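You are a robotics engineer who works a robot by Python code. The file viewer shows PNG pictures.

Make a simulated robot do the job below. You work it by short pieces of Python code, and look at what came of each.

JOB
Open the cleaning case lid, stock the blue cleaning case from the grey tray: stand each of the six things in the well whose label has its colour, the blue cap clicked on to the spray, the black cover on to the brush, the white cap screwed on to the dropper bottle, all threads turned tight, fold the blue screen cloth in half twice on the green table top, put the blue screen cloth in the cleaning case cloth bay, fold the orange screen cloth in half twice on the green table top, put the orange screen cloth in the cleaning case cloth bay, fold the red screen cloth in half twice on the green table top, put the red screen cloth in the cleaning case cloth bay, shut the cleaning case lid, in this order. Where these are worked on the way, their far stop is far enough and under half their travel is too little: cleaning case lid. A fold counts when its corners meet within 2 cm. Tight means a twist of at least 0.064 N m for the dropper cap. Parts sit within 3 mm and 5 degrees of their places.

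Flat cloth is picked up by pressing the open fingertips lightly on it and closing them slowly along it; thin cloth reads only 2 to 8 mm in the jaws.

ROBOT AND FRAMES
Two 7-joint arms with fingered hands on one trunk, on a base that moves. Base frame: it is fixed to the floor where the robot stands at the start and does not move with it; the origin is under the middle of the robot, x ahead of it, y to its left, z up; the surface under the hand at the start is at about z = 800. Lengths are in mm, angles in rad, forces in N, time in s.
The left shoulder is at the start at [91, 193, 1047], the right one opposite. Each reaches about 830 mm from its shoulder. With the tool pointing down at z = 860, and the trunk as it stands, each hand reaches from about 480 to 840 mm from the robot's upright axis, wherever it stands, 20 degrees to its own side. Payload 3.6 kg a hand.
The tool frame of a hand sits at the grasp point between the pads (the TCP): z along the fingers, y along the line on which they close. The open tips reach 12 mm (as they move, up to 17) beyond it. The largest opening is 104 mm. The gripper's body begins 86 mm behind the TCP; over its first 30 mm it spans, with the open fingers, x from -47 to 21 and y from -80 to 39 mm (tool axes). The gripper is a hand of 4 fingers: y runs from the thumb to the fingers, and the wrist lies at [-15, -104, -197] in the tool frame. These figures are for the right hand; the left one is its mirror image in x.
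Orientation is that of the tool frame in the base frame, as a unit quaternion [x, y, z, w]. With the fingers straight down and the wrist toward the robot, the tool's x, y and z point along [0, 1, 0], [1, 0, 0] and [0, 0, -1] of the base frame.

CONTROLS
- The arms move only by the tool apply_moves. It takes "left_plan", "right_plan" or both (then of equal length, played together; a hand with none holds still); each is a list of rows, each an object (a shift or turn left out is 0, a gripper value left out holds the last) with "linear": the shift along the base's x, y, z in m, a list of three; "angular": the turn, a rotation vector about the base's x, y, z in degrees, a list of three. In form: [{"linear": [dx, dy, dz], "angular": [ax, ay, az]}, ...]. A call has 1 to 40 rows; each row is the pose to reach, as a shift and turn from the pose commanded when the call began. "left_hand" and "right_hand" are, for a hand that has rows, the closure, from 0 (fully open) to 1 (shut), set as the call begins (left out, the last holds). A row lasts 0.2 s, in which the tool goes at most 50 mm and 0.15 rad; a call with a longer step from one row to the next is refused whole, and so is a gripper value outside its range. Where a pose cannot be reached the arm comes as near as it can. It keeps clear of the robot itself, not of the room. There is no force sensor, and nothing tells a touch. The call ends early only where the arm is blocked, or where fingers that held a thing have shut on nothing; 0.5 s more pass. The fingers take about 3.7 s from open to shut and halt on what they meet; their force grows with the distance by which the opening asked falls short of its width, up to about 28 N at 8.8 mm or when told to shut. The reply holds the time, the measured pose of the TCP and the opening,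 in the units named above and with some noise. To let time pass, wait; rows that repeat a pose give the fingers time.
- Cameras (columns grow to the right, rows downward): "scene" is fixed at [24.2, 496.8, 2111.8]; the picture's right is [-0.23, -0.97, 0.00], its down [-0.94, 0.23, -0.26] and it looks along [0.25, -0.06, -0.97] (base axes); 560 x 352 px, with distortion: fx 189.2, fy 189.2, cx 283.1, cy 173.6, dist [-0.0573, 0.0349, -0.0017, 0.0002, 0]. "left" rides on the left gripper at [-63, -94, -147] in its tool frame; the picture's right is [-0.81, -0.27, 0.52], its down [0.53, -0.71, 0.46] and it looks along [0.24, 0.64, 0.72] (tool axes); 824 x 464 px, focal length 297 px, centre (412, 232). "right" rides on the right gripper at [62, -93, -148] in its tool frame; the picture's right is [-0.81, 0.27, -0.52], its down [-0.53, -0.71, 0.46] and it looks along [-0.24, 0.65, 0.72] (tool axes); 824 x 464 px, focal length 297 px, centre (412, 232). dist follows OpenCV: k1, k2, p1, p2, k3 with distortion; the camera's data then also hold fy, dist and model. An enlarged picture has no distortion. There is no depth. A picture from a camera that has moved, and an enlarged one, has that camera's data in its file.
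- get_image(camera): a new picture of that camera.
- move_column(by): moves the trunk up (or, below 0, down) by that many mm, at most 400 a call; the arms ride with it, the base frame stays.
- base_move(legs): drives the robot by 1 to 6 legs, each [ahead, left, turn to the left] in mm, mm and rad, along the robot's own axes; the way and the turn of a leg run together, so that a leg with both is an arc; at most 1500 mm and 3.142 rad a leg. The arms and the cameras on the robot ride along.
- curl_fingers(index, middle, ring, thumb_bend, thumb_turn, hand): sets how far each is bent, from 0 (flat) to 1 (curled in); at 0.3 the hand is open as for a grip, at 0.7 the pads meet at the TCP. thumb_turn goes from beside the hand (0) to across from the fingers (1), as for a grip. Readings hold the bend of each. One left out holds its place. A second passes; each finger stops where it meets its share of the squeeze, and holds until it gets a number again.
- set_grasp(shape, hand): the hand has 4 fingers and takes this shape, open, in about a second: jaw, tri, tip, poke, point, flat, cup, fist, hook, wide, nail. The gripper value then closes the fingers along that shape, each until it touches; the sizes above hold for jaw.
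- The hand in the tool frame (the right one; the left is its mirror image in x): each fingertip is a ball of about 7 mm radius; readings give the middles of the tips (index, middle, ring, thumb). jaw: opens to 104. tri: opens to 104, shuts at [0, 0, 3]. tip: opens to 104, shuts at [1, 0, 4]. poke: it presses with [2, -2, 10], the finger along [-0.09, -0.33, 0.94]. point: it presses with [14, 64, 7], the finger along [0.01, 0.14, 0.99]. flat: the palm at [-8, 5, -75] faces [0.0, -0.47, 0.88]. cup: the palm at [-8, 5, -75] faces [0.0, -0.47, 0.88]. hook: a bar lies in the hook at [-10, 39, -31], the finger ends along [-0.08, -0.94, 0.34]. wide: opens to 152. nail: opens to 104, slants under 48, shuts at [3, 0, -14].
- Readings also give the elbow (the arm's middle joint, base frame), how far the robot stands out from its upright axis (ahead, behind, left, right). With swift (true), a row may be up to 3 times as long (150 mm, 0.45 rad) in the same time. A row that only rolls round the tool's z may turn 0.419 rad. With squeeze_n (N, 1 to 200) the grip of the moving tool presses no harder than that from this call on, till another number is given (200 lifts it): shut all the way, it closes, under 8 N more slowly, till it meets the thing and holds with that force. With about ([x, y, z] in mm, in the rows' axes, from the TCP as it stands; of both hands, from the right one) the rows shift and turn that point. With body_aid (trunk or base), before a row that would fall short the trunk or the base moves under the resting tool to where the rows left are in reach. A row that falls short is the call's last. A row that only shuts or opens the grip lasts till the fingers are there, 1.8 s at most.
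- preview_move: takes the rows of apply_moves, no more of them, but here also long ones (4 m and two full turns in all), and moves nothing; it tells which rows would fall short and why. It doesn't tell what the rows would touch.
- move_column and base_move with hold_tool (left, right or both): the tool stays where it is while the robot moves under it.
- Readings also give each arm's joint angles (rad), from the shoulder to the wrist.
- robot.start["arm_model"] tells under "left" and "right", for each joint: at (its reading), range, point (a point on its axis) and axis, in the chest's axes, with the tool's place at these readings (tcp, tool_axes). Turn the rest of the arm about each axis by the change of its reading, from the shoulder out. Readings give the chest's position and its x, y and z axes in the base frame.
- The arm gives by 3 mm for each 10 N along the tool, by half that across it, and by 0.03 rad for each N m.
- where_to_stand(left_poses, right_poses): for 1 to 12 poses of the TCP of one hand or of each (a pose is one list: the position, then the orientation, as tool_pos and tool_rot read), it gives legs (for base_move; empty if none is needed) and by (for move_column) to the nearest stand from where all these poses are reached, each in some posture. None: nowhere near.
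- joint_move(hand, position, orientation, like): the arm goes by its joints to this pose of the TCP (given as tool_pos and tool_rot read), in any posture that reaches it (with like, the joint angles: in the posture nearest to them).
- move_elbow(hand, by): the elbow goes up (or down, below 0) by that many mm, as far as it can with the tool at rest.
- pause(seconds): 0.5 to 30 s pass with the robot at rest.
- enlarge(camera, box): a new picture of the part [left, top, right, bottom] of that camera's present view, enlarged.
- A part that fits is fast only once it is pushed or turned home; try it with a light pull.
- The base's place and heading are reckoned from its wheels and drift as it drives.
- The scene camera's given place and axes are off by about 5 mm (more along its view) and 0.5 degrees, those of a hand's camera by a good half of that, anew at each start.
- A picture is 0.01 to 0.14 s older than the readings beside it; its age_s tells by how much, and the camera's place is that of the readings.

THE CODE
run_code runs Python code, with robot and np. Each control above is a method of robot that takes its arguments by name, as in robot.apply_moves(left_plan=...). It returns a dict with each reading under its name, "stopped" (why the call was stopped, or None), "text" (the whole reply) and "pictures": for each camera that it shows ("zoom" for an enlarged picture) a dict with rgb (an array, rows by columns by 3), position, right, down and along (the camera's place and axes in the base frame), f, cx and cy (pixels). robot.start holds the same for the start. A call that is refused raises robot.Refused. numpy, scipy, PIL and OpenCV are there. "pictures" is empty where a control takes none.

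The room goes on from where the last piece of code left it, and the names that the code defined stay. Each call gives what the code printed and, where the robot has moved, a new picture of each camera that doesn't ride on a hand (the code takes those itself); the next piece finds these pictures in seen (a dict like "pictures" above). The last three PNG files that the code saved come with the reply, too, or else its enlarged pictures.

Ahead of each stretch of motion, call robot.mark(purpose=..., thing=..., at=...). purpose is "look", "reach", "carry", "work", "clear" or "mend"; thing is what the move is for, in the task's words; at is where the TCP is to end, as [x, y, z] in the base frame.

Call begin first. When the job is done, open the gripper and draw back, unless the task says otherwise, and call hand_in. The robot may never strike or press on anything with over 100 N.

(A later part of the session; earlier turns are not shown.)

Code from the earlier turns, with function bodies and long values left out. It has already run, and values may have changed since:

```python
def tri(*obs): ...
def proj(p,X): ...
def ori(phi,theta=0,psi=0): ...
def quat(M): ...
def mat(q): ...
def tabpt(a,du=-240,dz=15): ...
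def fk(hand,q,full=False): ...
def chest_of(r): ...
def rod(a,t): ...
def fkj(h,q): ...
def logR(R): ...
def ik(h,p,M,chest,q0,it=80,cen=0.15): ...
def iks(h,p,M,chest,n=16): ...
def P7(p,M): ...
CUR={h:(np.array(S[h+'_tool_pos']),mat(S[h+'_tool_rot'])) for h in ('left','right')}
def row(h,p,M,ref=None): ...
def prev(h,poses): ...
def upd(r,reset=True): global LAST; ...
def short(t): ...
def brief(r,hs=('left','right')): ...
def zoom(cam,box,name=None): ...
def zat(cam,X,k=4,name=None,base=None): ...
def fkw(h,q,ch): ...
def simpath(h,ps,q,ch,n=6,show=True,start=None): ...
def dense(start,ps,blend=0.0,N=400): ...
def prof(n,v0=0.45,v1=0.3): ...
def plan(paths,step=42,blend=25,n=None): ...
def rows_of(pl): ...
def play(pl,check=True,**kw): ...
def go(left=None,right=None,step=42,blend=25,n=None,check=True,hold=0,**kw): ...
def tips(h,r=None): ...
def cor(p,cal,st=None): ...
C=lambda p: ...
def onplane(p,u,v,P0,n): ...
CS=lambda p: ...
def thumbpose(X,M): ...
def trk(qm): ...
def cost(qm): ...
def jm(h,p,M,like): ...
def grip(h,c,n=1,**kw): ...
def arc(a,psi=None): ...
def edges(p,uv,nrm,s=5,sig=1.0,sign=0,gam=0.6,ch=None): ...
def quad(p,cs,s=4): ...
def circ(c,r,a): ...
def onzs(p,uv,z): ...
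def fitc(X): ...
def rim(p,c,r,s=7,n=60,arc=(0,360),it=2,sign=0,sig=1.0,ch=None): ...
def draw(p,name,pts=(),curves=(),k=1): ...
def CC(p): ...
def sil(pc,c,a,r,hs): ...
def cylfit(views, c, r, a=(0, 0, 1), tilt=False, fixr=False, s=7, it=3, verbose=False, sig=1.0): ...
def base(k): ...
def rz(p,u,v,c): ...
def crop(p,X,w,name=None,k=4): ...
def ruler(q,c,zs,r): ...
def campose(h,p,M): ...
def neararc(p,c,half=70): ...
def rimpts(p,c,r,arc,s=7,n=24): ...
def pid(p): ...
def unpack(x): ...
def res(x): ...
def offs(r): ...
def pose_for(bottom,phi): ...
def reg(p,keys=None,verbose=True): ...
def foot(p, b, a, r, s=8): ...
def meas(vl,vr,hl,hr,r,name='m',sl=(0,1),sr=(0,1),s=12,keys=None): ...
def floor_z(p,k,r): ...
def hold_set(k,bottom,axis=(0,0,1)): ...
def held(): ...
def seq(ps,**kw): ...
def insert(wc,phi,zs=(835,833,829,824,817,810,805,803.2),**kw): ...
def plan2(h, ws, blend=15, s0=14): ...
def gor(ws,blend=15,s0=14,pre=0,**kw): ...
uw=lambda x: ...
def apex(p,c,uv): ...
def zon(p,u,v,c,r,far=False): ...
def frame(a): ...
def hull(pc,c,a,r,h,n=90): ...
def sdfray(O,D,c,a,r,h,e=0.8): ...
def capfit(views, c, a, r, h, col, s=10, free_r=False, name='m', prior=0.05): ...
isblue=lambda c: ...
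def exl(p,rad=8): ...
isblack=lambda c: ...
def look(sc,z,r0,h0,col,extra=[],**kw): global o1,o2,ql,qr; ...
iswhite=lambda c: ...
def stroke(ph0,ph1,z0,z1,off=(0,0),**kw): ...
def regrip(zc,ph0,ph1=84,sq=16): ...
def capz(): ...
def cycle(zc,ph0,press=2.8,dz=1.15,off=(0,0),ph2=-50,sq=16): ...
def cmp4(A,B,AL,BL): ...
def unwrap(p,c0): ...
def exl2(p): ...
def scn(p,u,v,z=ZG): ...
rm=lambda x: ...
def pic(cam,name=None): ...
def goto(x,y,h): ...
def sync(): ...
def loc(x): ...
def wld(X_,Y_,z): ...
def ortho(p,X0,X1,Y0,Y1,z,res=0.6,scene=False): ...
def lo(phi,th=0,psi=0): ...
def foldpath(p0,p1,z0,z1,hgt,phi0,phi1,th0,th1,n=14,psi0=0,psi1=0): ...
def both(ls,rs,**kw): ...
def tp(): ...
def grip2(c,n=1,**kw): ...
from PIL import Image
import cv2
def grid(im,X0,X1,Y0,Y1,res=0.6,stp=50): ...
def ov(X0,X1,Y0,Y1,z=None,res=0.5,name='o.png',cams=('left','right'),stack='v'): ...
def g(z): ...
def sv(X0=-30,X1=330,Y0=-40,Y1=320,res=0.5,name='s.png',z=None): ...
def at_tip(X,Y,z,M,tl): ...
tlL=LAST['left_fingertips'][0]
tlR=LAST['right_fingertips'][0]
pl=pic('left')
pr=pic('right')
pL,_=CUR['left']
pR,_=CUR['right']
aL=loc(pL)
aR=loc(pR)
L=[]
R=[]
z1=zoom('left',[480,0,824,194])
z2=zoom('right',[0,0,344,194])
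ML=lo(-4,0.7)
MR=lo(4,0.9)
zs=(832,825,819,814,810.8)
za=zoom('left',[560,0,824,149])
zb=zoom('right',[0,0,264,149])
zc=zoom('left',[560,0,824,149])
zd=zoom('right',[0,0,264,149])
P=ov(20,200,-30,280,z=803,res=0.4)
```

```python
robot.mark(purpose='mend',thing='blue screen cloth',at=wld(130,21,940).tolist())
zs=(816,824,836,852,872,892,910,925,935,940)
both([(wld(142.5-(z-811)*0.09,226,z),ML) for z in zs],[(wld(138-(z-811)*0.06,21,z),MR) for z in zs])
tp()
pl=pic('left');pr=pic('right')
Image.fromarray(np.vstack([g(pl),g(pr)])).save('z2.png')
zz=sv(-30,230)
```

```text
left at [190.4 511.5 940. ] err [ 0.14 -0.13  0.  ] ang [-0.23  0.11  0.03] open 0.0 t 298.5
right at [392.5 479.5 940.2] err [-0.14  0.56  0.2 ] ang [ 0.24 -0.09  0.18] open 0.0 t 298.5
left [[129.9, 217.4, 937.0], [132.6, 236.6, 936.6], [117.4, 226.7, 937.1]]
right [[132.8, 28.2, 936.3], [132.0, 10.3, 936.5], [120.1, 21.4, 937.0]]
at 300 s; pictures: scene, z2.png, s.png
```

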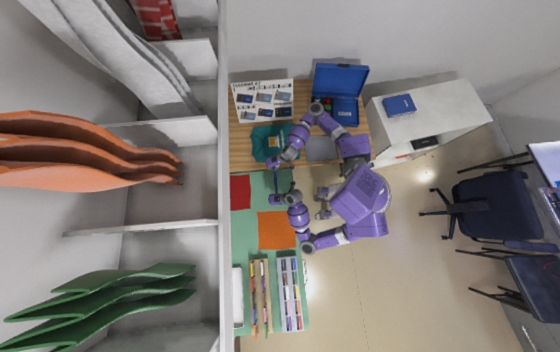

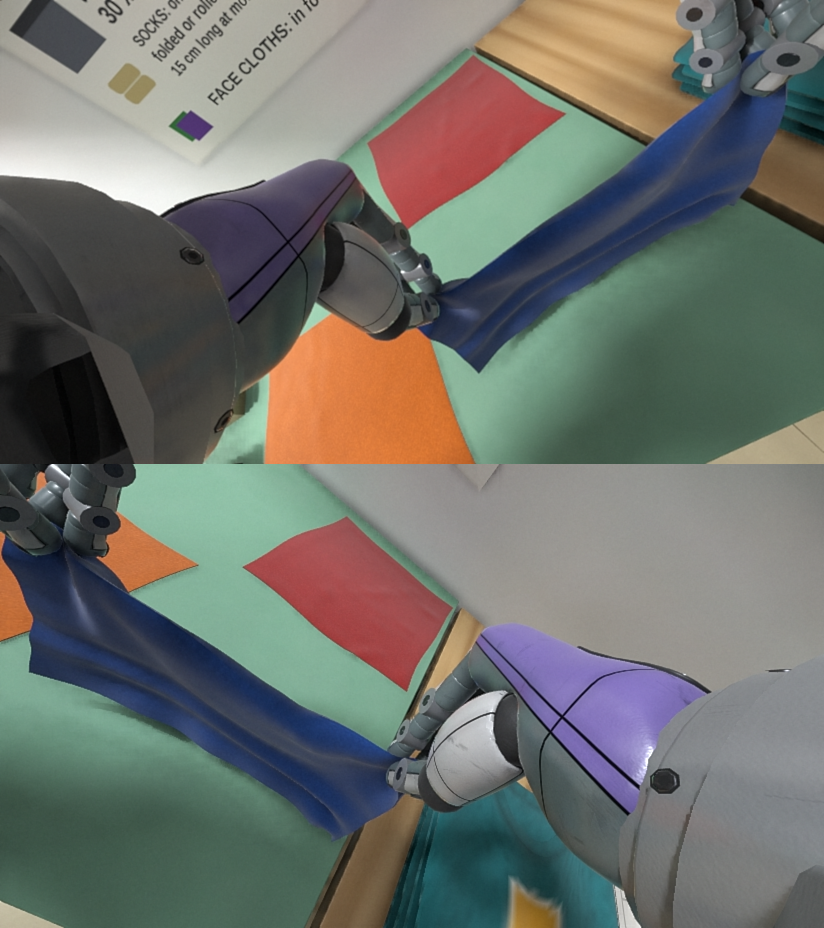

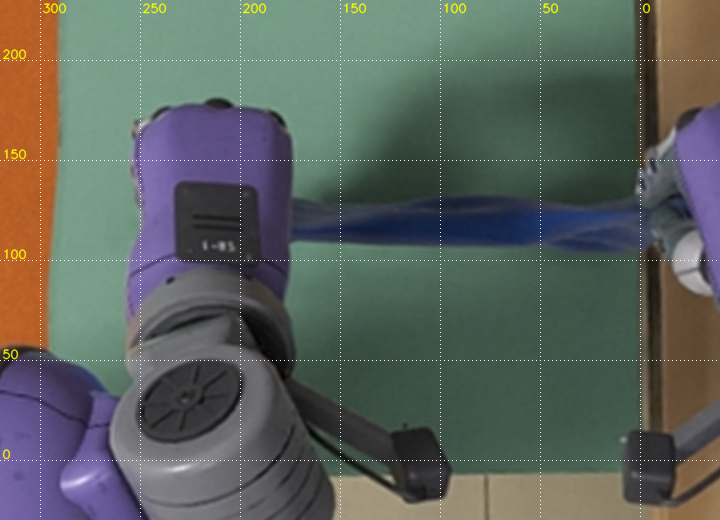

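```python
def t2(pl,a,pr,b):
    X=tri((pl,*a),(pr,*b))
    X=X[0] if isinstance(X,tuple) else X
    return np.r_[loc(X),X[2]].round(1)
print(tri((pl,479,372),(pr,30,208)))
print(t2(pl,(479,372),pr,(30,208)),t2(pl,(737,203),pr,(336,375)))
za=zoom('left',[390,230,600,400]); zb=zoom('right',[0,60,280,280])
zc=zoom('left',[620,40,824,240]); zd=zoom('right',[250,250,450,400])
print(g(za).shape,g(zb).shape,g(zc).shape,g(zd).shape)
def mont(ims,name,cols=2,h=464):
    ims=[g(i) for i in ims];ims=[cv2.resize(i,(int(i.shape[1]*h/i.shape[0]),h),interpolation=cv2.INTER_AREA) for i in ims]
    rows=[np.hstack(ims[i:i+cols]) for i in range(0,len(ims),cols)]
    W=max(r.shape[1] for r in rows);rows=[np.pad(r,((0,0),(0,W-r.shape[1]),(0,0))) for r in rows]
    Image.fromarray(np.vstack(rows)).save(name)
mont([za,zb,zc,zd],'z1.png')
```

```text
(array([171.49, 476.47, 833.46]), array([4.23, 4.23]))
[ 93.2 239.  833.5] [109.5   4.3 803.2]
(464, 824, 3) (464, 824, 3) (464, 824, 3) (464, 824, 3)
at 301 s; pictures: z1.png
```

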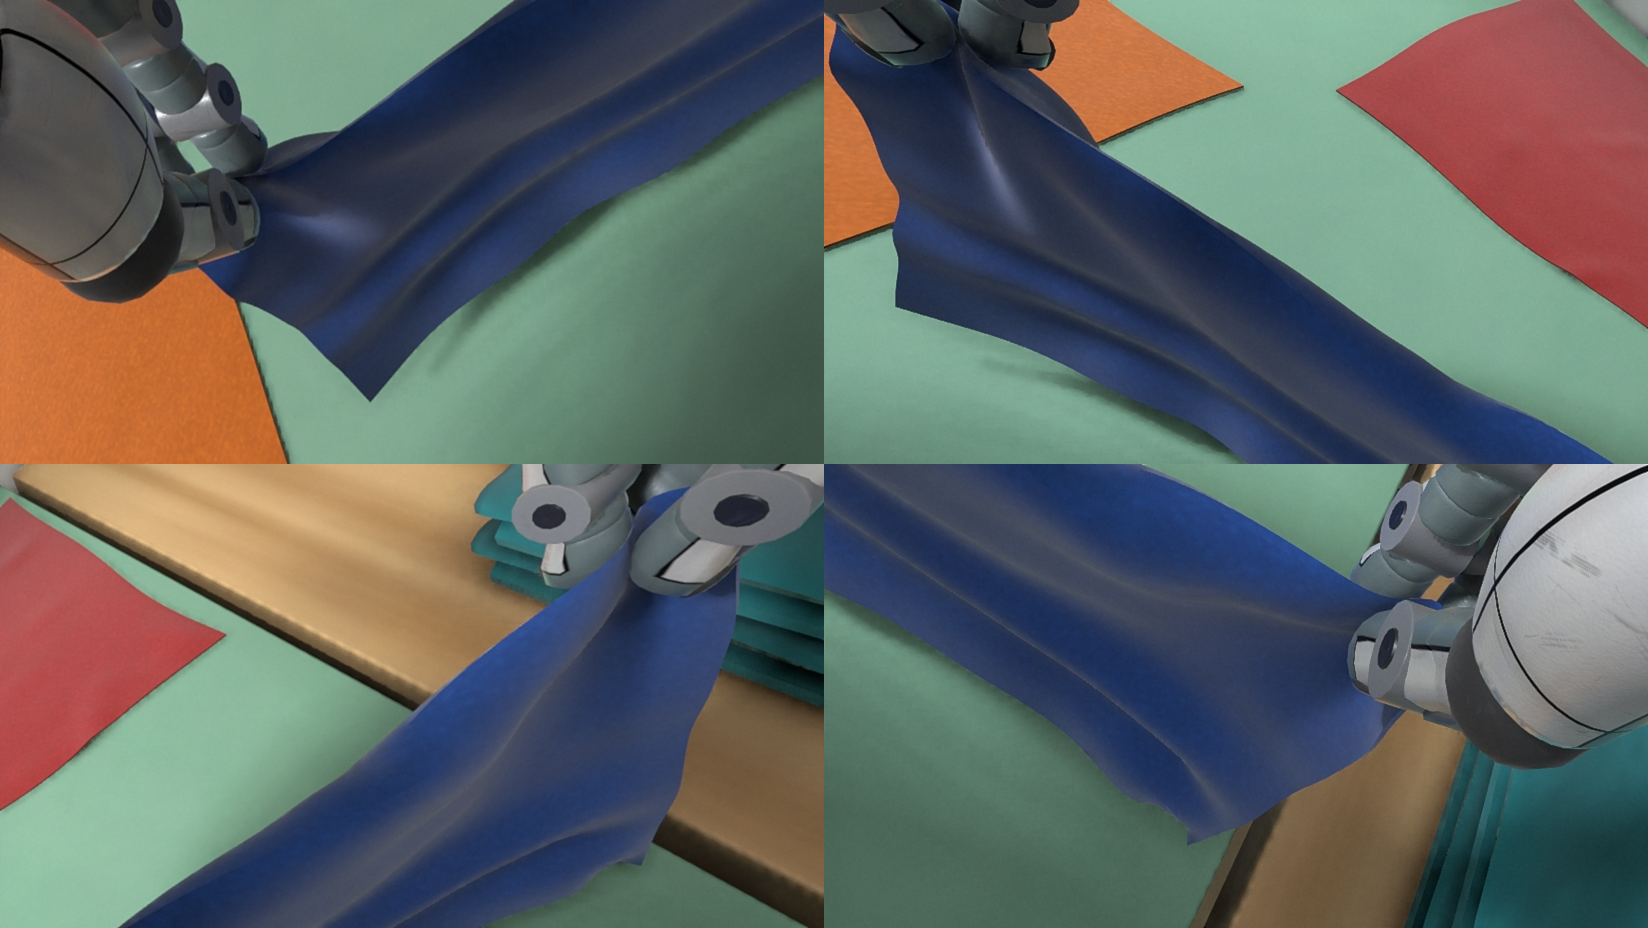

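```python
for a,b in (((za,371,401),(zb,72,307)),((zc,642,401),(zd,365,379))):
    X,res=tri(a,b);print(loc(X),X[2],res)
zz=zoom('scene',[262,170,310,204])
mont([zz],'z1.png',1,700)
```

```text
[ 94.23 242.48] 826.98618935329 [1.47 1.47]
[107.49   3.95] 796.1368032032153 [1.95 1.95]
at 301 s; pictures: z1.png
```

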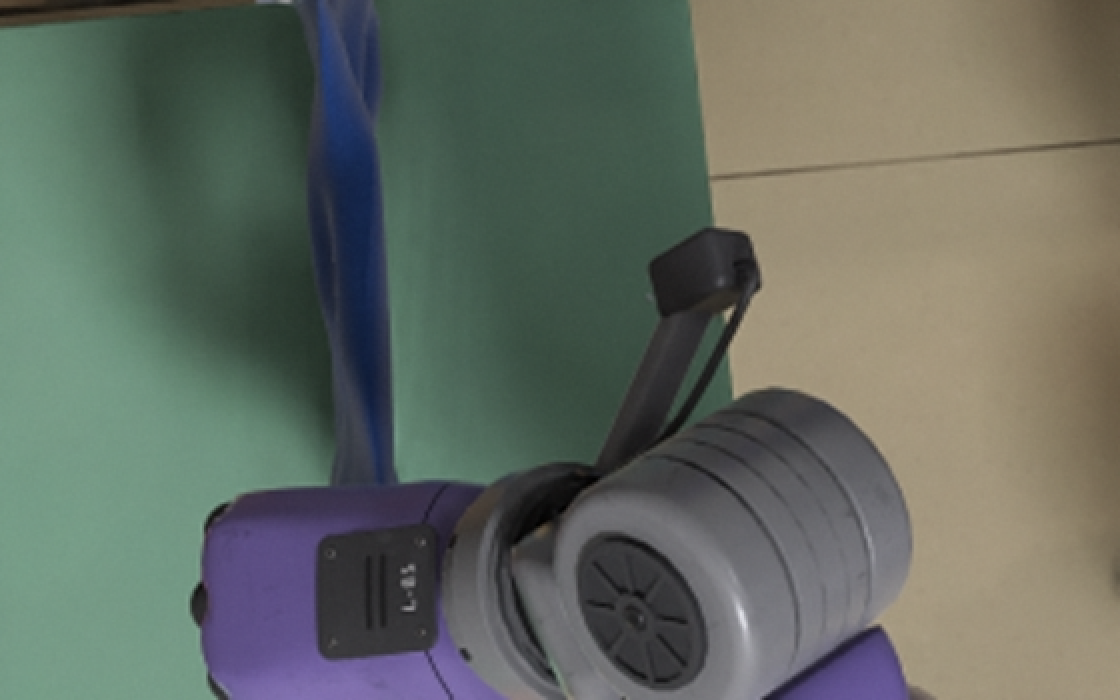

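```python
robot.mark(purpose='work',thing='blue screen cloth',at=wld(105,35,824).tolist())
def path2(ws,n):
    # ws: list of (X,Yl,Yr,z,theta); smooth piecewise path with n rows
    from scipy.interpolate import PchipInterpolator
    ws=np.array(ws,float);d=np.r_[0,np.cumsum(np.linalg.norm(np.diff(ws[:,[0,3]],axis=0),axis=1))]
    s=np.linspace(0,1,n+1)[1:];s=0.5*s+0.5*(s*s*(3-2*s))
    return PchipInterpolator(d,ws)(s*d[-1])
Q=path2([(131,226,21,940,0.8),(180,235,28,954,0.8),(235,242,35,952,0.8),(240,243,35,940,2),(215,243,35,912,8),(170,243,35,868,20),(130,243,35,836,30),(105,243,35,824,34)],24)
both([(wld(q[0],q[1],q[3]),lo(-4,q[4])) for q in Q],[(wld(q[0],q[2],q[3]),lo(4,q[4])) for q in Q])
tp()
pl=pic('left');pr=pic('right')
mont([pl,pr],'z2.png',1)
zz=sv(-30,330)
```

```text
left at [169.8 488.4 824. ] err [ 0.38 -0.32  0.  ] ang [-0.04  0.07 -0.19] open 0.0 t 305.9
right at [374.5 456.6 823.7] err [-0.36  0.42 -0.3 ] ang [0.12 0.13 0.25] open 0.0 t 305.9
left [[105.5, 234.0, 821.3], [108.3, 254.0, 820.9], [95.2, 243.2, 814.2]]
right [[108.7, 40.9, 821.7], [108.5, 24.6, 820.8], [98.1, 35.9, 815.2]]
at 306 s; pictures: scene, z2.png, s.png
```

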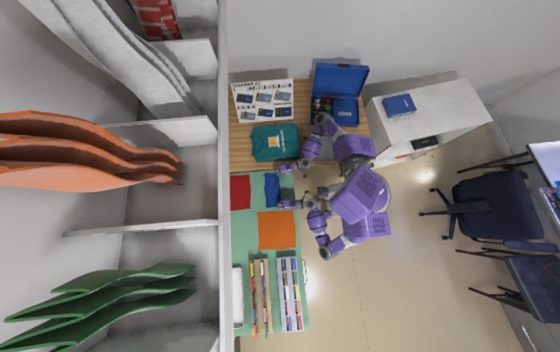

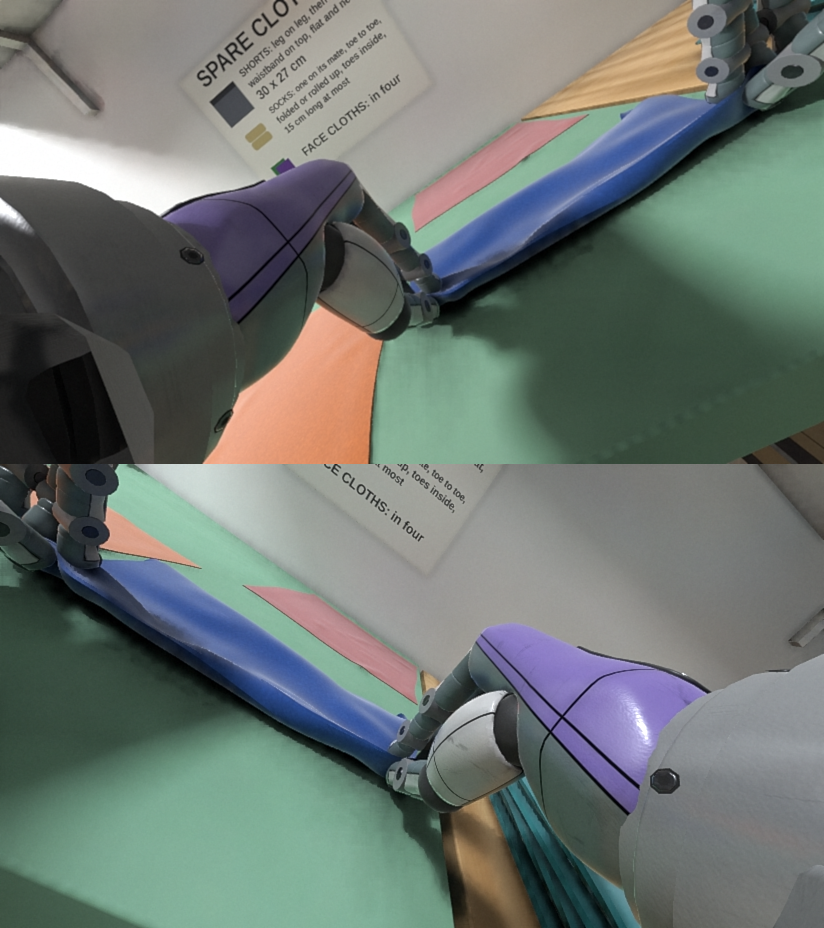

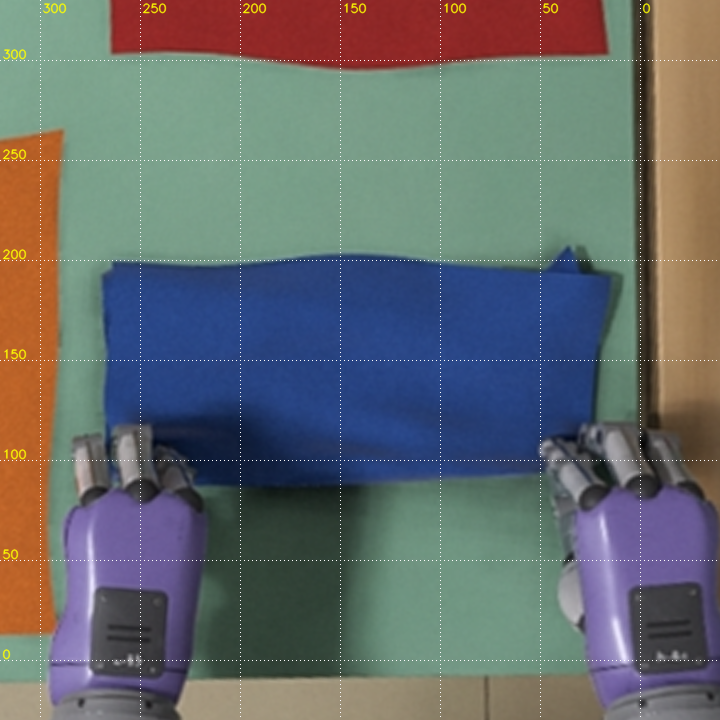

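```python
robot.mark(purpose='clear',thing='blue screen cloth',at=wld(100,35,880).tolist())
ws=[(105,824.5,34),(104,826,34),(102,828,34),(96,830,34),(88,836,32),(86,850,26),(92,868,16),(104,882,6),(115,888,0.8)]
both([(wld(x,243,z),lo(-4,t)) for x,z,t in ws],[(wld(x,35,z),lo(4,t)) for x,z,t in ws],left_hand=0.62,right_hand=0.62)
P=ov(60,240,-10,290,z=802,res=0.35)
pl,pr=P['left'],P['right']
z1=zat('left',wld(200,25,802),4);z2=zat('right',wld(200,255,802),4);z3=zat('right',wld(200,25,802),4);z4=zat('left',wld(200,255,802),4)
mont([z1,z2,z3,z4],'z1.png')
```

```text
Traceback (most recent call last):
  File "code145", line 3, in <module>
    both([(wld(x,243,z),lo(-4,t)) for x,z,t in ws],[(wld(x,35,z),lo(4,t)) for x,z,t in ws],left_hand=0.62,right_hand=0.62)
    ~~~~^^^^^^^^^^^^^^^^^^^^^^^^^^^^^^^^^^^^^^^^^^^^^^^^^^^^^^^^^^^^^^^^^^^^^^^^^^^^^^^^^^^^^^^^^^^^^^^^^^^^^^^^^^^^^^^^^^
  File "code122", line 4, in both
    def both(ls,rs,**kw): return play({'left':ls,'right':rs},**kw)
                                 ~~~~^^^^^^^^^^^^^^^^^^^^^^^^^^^^^
  File "code22", line 37, in play
    r=robot.apply_moves(**rw,**kw);upd(r,False)
Refused: row 7 steps farther than a row can; nothing moved
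at 306 s; pictures: scene
```

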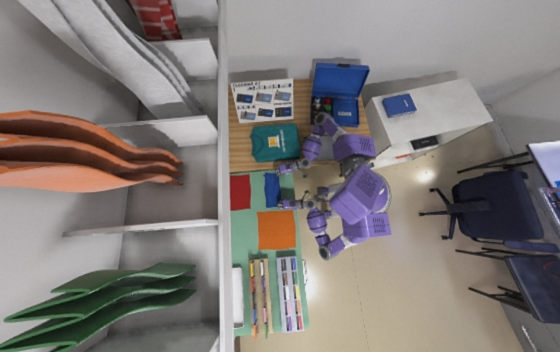

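```python
ws=[(105,824.5,34),(104,826,34),(102,828,34),(96,830,34),(88,836,32),(86,850,26),(90,864,18),(98,876,10),(108,885,4),(115,888,0.8)]
both([(wld(x,243,z),lo(-4,t)) for x,z,t in ws],[(wld(x,35,z),lo(4,t)) for x,z,t in ws],left_hand=0.62,right_hand=0.62)
P=ov(60,240,-10,290,z=802,res=0.35)
pl,pr=P['left'],P['right']
z1=zat('left',wld(200,25,802),4);z2=zat('right',wld(200,255,802),4);z3=zat('right',wld(200,25,802),4);z4=zat('left',wld(200,255,802),4)
mont([z1,z2,z3,z4],'z1.png')
```

```text
left at [171.2 498.7 888.4] err [0.22 0.1  0.4 ] ang [-0.08  0.22 -0.32] open 39.5 t 309.2
right at [376.1 466.4 888.4] err [-0.32  0.34  0.4 ] ang [-0.   -0.08  0.3 ] open 38.7 t 309.2
at 309 s; pictures: scene, o.png, z1.png
```

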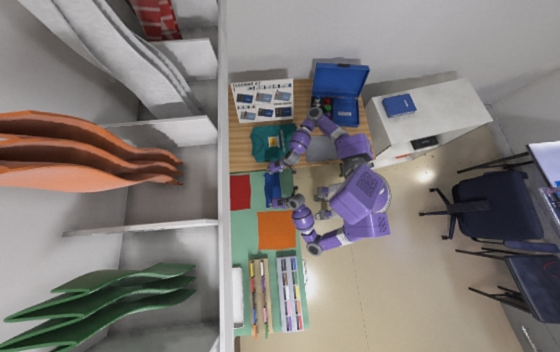

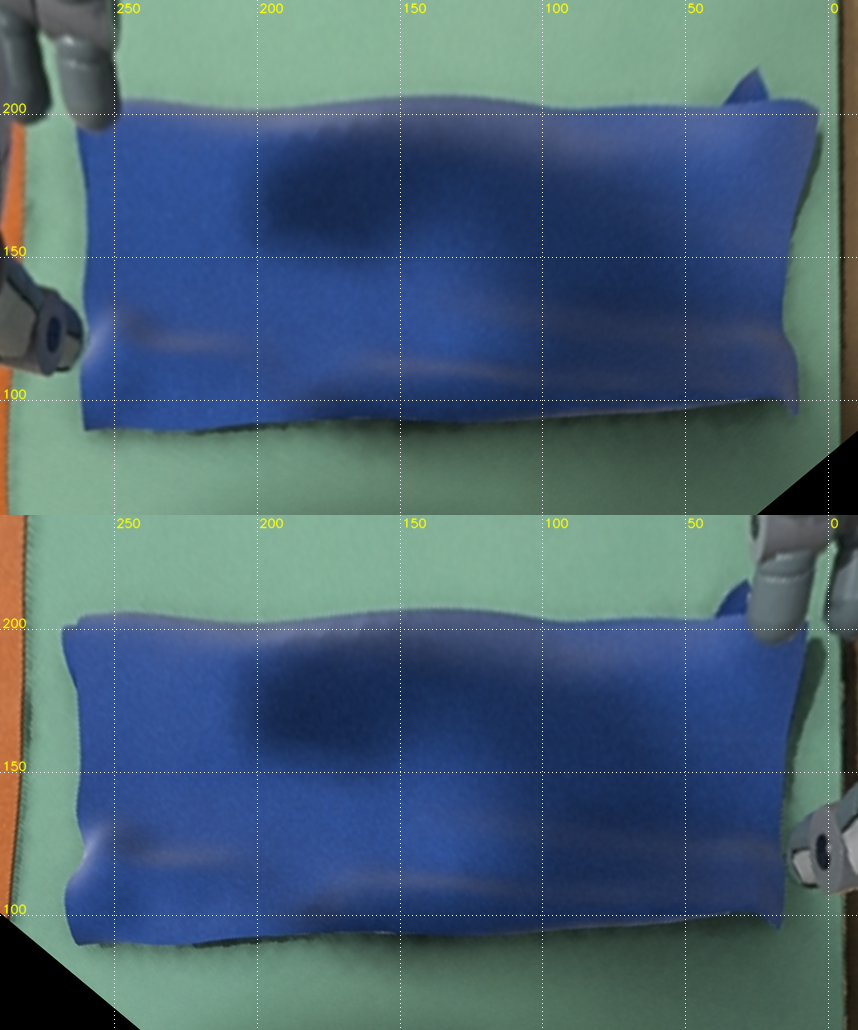

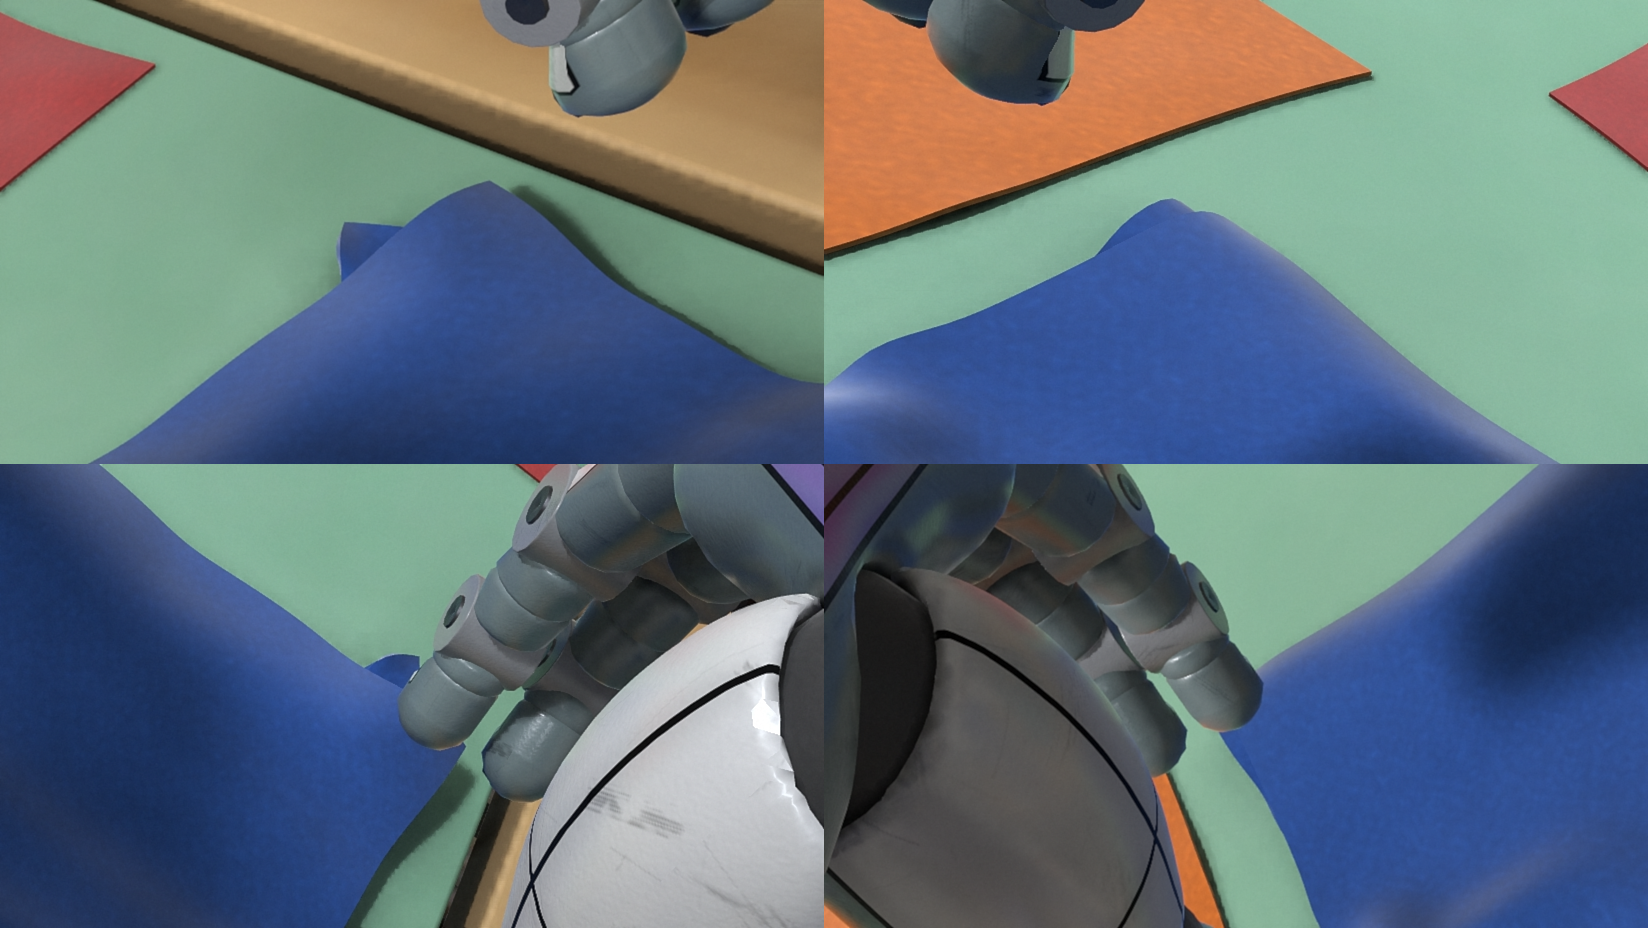

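```python
camR=np.array([62,-93,-148.]);camL=np.array([-63,-94,-147.])
for (X_,Y_,z,ph,th) in [(300,70,865,90,35),(280,70,865,105,35),(260,70,865,120,35),(330,70,865,80,35)]:
    M=lo(ph,th);p=wld(X_,Y_,z);c=p+M@camR
    pl_=plan({'right':[(p,M)]}) if False else None
    t=robot.preview_move(right_plan=[row('right',p,M)])['text']
    print((X_,Y_,z,ph,th),'cam',loc(c),c[2],t[:200])
```

```text
(300, 70, 865, 90, 35) cam [238.   -91.07] 932.8918939741235 right hand would fall short: row 1 (row 1: the arm is stretched; short by 31.0 mm and 0.262 rad; the last pose is in reach with the trunk moved by -200.0 mm; with body_aid the robot looks for a place 
(280, 70, 865, 105, 35) cam [ 261.8  -101.63] 932.8918939741235 right hand would fall short: row 1 (row 1: the arm is stretched; short by 37.0 mm and 0.384 rad; the last pose is in reach with the trunk moved by -300.0 mm; with body_aid the robot looks for a place 
(260, 70, 865, 120, 35) cam [ 286.84 -100.49] 932.8918939741235 right hand would fall short: row 1 (row 1: the arm is stretched; short by 40.0 mm and 0.559 rad; no clear posture reaches the last pose from here; it does with the base 100.0 mm ahead and 0.0 to the l
(330, 70, 865, 80, 35) cam [240.97 -77.86] 932.8918939741235 right hand would fall short: row 1 (row 1: the arm is stretched; short by 33.0 mm and 0.209 rad; the last pose is in reach with the trunk moved by -200.0 mm; with body_aid the robot looks for a place
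at 309 s; pictures: scene
```

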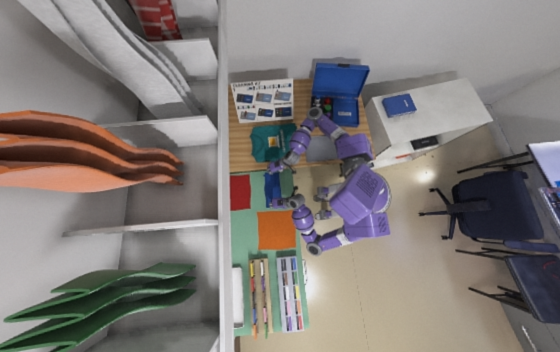

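```python
robot.mark(purpose='mend',thing='blue screen cloth',at=wld(113,35,812).tolist())
ML=lo(-4,0.7);MR=lo(4,0.9)
ws=[(0.2,876),(0.5,858),(0.8,840),(1,826),(1,818),(1,813.5),(1,811.3)]
both([(wld(115+(93-115)*s,243,z),ML) for s,z in ws],[(wld(115+(102-115)*s,35,z),MR) for s,z in ws],left_hand=0.8,right_hand=0.8)
tp()
za=zoom('left',[560,0,824,149]); zb=zoom('right',[0,0,264,149])
ds=(1.5,4,6.5,8.5,9,9)
both([(wld(93+d,243,811.3),ML) for d in ds],[(wld(102+d,35,811.3),MR) for d in ds],left_hand=1,right_hand=1,squeeze_n=12)
tp()
zc=zoom('left',[560,0,824,149]); zd=zoom('right',[0,0,264,149])
mont([za,zb,zc,zd],'z1.png')
```

```text
left at [167.7 477.  813.3] err [0.16 0.13 2.  ] ang [ 0.34  0.04 -0.21] open 20.0 t 311.1
right at [374.1 454.  812.7] err [-0.29  0.78  1.4 ] ang [ 0.24 -0.09  0.3 ] open 20.0 t 311.1
left [[109.3, 236.5, 809.9], [110.1, 253.2, 810.0], [75.8, 244.4, 810.7]]
right [[118.0, 42.4, 808.6], [119.8, 26.1, 808.7], [84.6, 34.6, 809.3]]
left at [168.7 485.6 814. ] err [-0.25 -0.16  2.7 ] ang [ 0.36  0.16 -0.32] open 0.0 t 312.8
right at [375.  462.1 813.3] err [-0.8  -0.01  2.  ] ang [ 0.13 -0.08  0.18] open 0.0 t 312.8
left [[105.7, 237.2, 810.3], [105.5, 254.1, 810.3], [96.6, 244.5, 809.6]]
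right [[112.2, 42.7, 809.4], [115.0, 25.4, 810.2], [99.6, 34.8, 809.9]]
at 313 s; pictures: scene, z1.png
```

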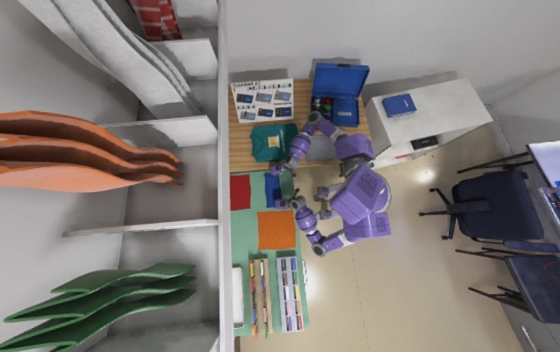

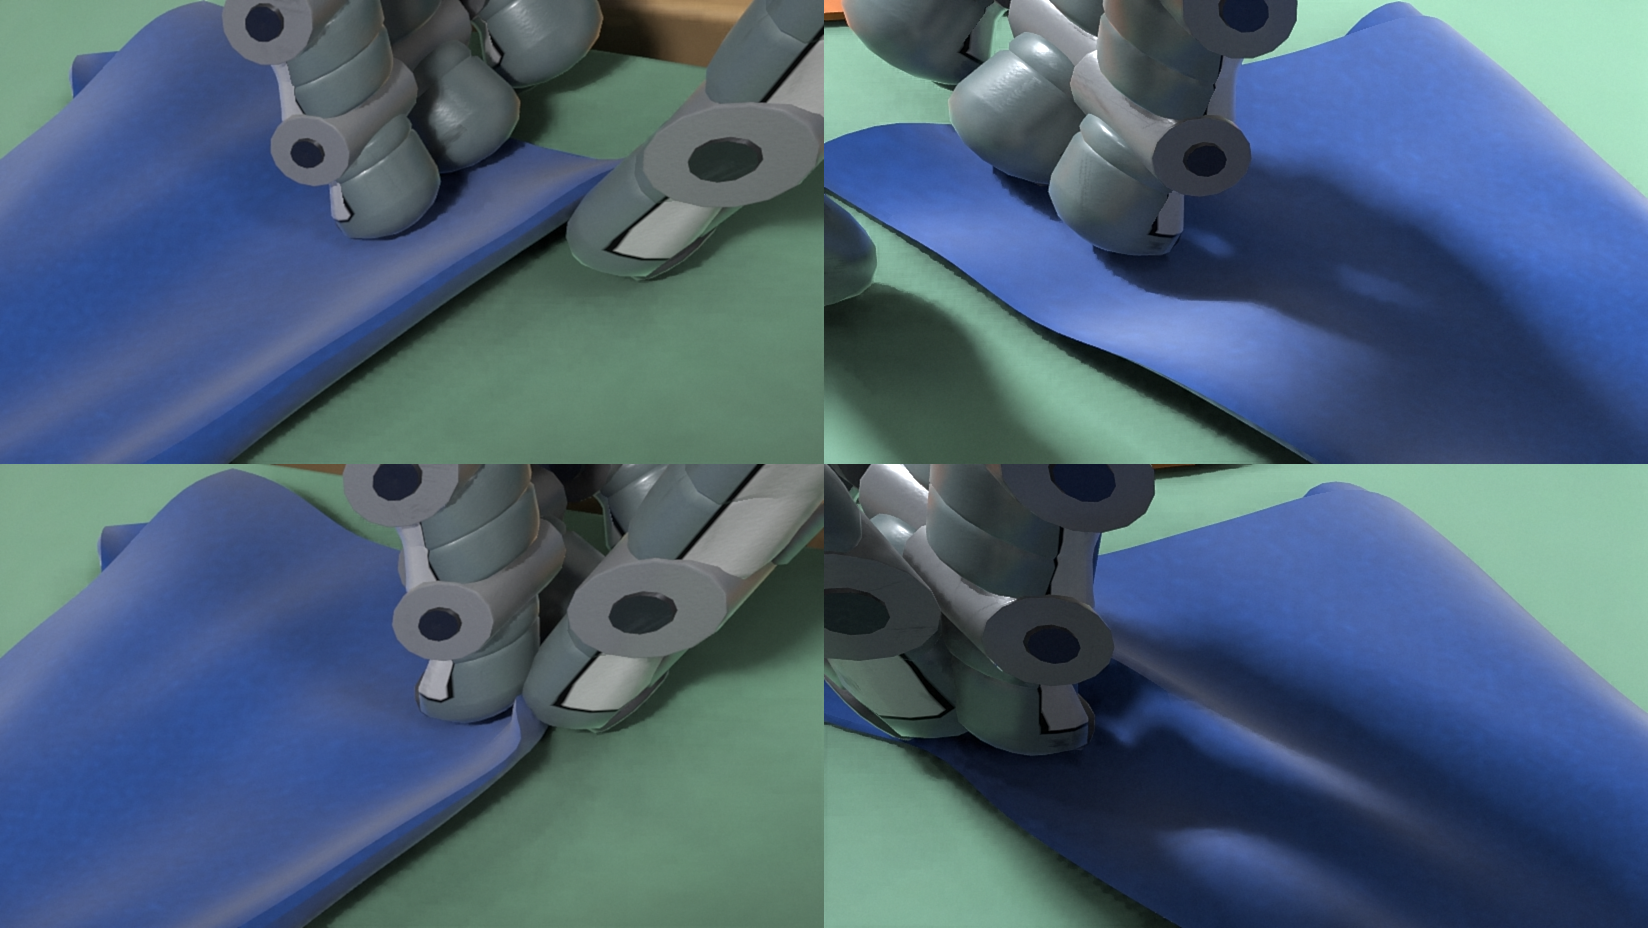

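```python
both([(wld(102,243,z),ML) for z in (816,822,826)],[(wld(111,35,z),MR) for z in (816,822,826)])
tp()
zc=zoom('left',[520,0,824,171]); zd=zoom('right',[0,0,304,171])
mont([zc,zd],'z1.png',1)
P=ov(60,240,-10,290,z=802,res=0.4)
```

```text
left at [168.7 485.5 825.9] err [-0.25 -0.26 -0.1 ] ang [ 0.13  0.18 -0.21] open 0.0 t 314.2
right at [375.8 462.2 826.1] err [0.   0.09 0.1 ] ang [ 0.13 -0.08  0.18] open 0.0 t 314.2
left [[103.7, 237.0, 821.7], [103.3, 254.0, 821.5], [98.2, 245.2, 822.6]]
right [[114.2, 38.8, 822.2], [114.6, 22.8, 822.0], [104.0, 32.9, 822.6]]
at 315 s; pictures: scene, z1.png, o.png
```

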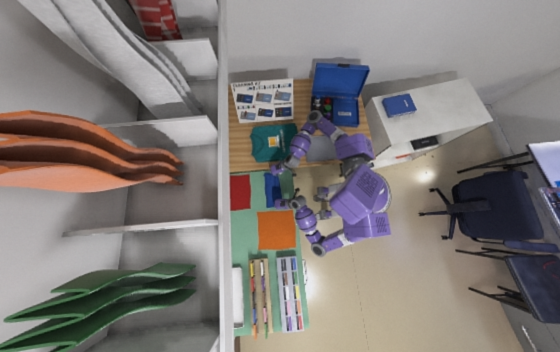

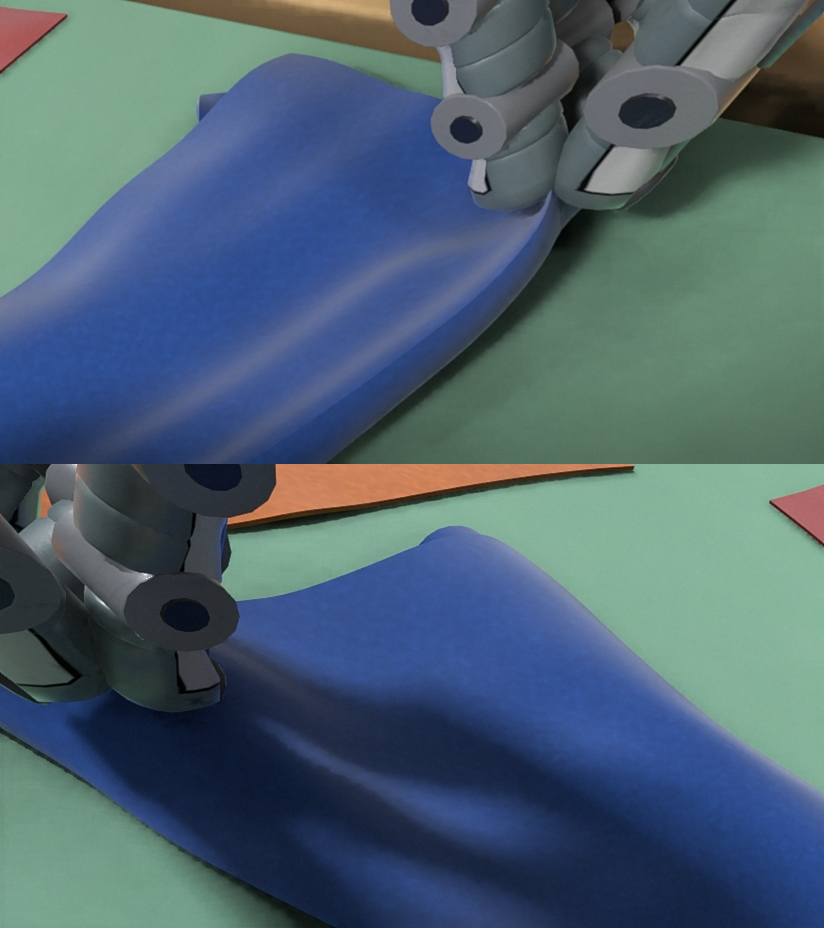

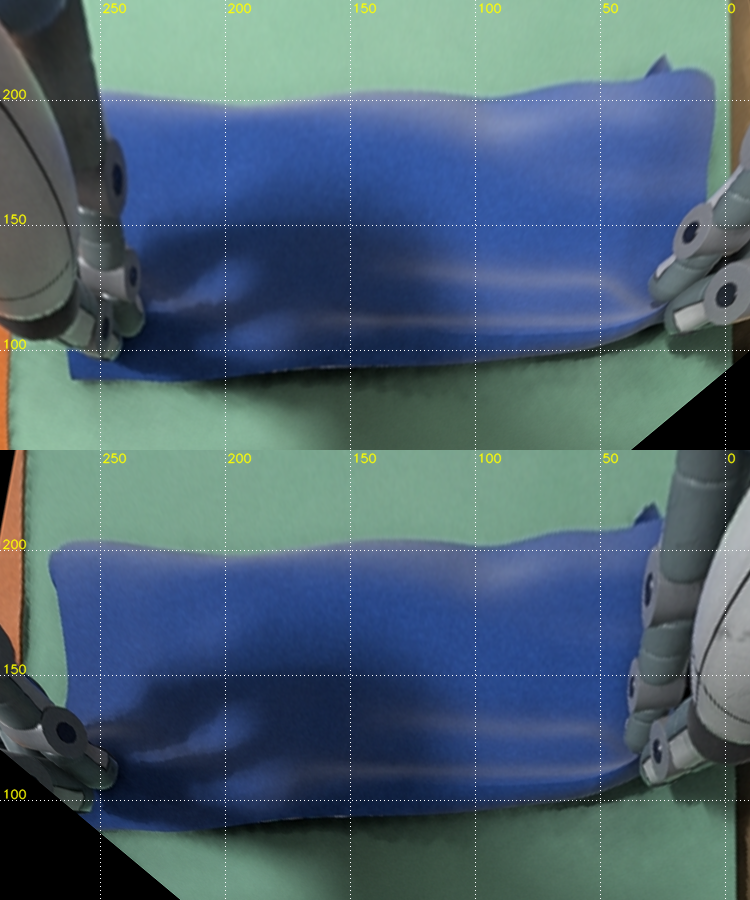

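```python
robot.mark(purpose='mend',thing='blue screen cloth',at=wld(113,243,811).tolist())
seq_=[(wld(x,243,z),ML) for x,z in ((106,826),(110,825),(113,823),(114,819),(114,814),(114,810.5))]
play({'left':seq_},left_hand=0.745)
tp()
zb=zoom('right',[0,0,264,149])
grip('left',1.0,n=5,squeeze_n=12)
zd=zoom('right',[0,0,264,149])
play({'left':[(wld(114,243,z),ML) for z in (815,821,826)]})
tp()
ze=zoom('right',[0,0,264,149])
mont([zb,zd,ze],'z1.png')
```

```text
left at [171.4 498.  813.5] err [0.57 0.39 3.  ] ang [ 0.36  0.16 -0.32] open 26.3 t 317.1
left [[134.4, 235.4, 809.5], [134.8, 251.8, 809.9], [92.4, 244.6, 810.2]]
right [[114.0, 38.9, 822.3], [114.4, 22.9, 822.1], [103.8, 32.9, 822.7]]
left open 0.5 tips [[-6.0, 4.0, 4.3], [11.4, 7.3, 3.3], [28.4, 1.4, 0.9], [-1.2, -10.1, 3.5]] pos [171.8, 497.7, 813.6] t 319.4 
left at [171.2 497.7 826.2] err [0.37 0.09 0.2 ] ang [ 0.24  0.17 -0.32] open 0.3 t 320.4
left [[117.8, 236.4, 821.9], [122.3, 253.5, 823.1], [105.1, 243.0, 822.8]]
right [[114.4, 39.0, 822.2], [114.7, 23.0, 822.0], [104.2, 33.0, 822.6]]
at 320 s; pictures: scene, z1.png
```

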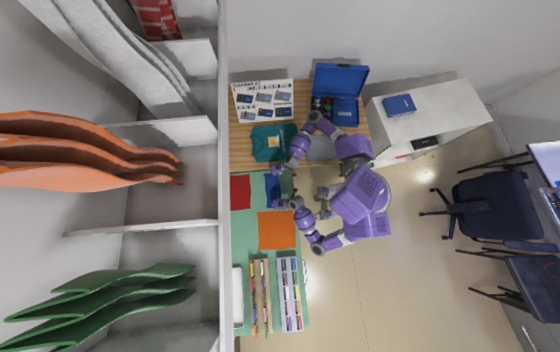

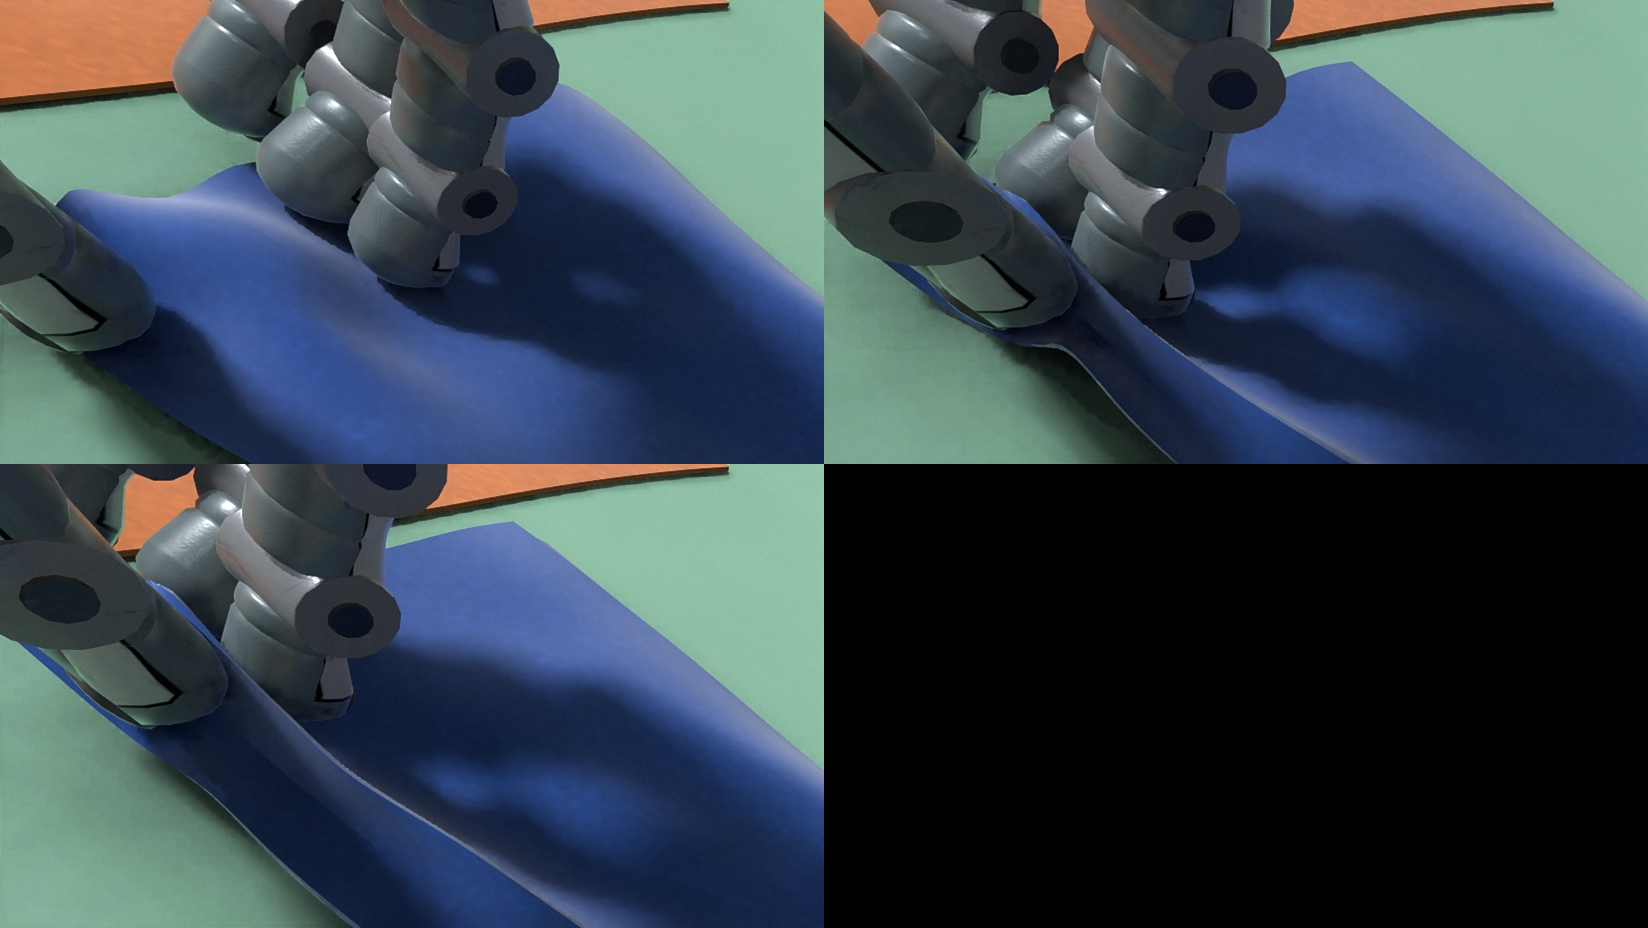

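```python
robot.mark(purpose='mend',thing='blue screen cloth',at=wld(85,35,985).tolist())
zs=(834,848,868,892,916,940,960,975,983,985)
both([(wld(114-(z-826)/159*29,243+(z-826)/159*2,z),ML) for z in zs],[(wld(111-(z-826)/159*26,35,z),MR) for z in zs])
tp()
pl=pic('left');pr=pic('right')
mont([pl,pr],'z2.png',1)
za=zat('left',wld(80,250,850),3);zb=zat('right',wld(80,250,850),3);zc=zat('left',wld(80,25,850),3);zd=zat('right',wld(80,25,850),3)
mont([za,zb,zc,zd],'z1.png')
```

```text
left at [164.5 468.9 985.3] err [ 0.19 -0.38  0.3 ] ang [ 0.24  0.17 -0.21] open 0.3 t 322.6
right at [371.5 437.2 985.7] err [-0.23  0.77  0.7 ] ang [ 0.13 -0.08  0.18] open 0.0 t 322.6
left [[88.3, 238.5, 981.0], [92.8, 255.6, 982.2], [75.6, 245.1, 981.9]]
right [[88.8, 39.2, 981.8], [89.2, 23.2, 981.6], [78.6, 33.2, 982.2]]
at 324 s; pictures: scene, z2.png, z1.png
```

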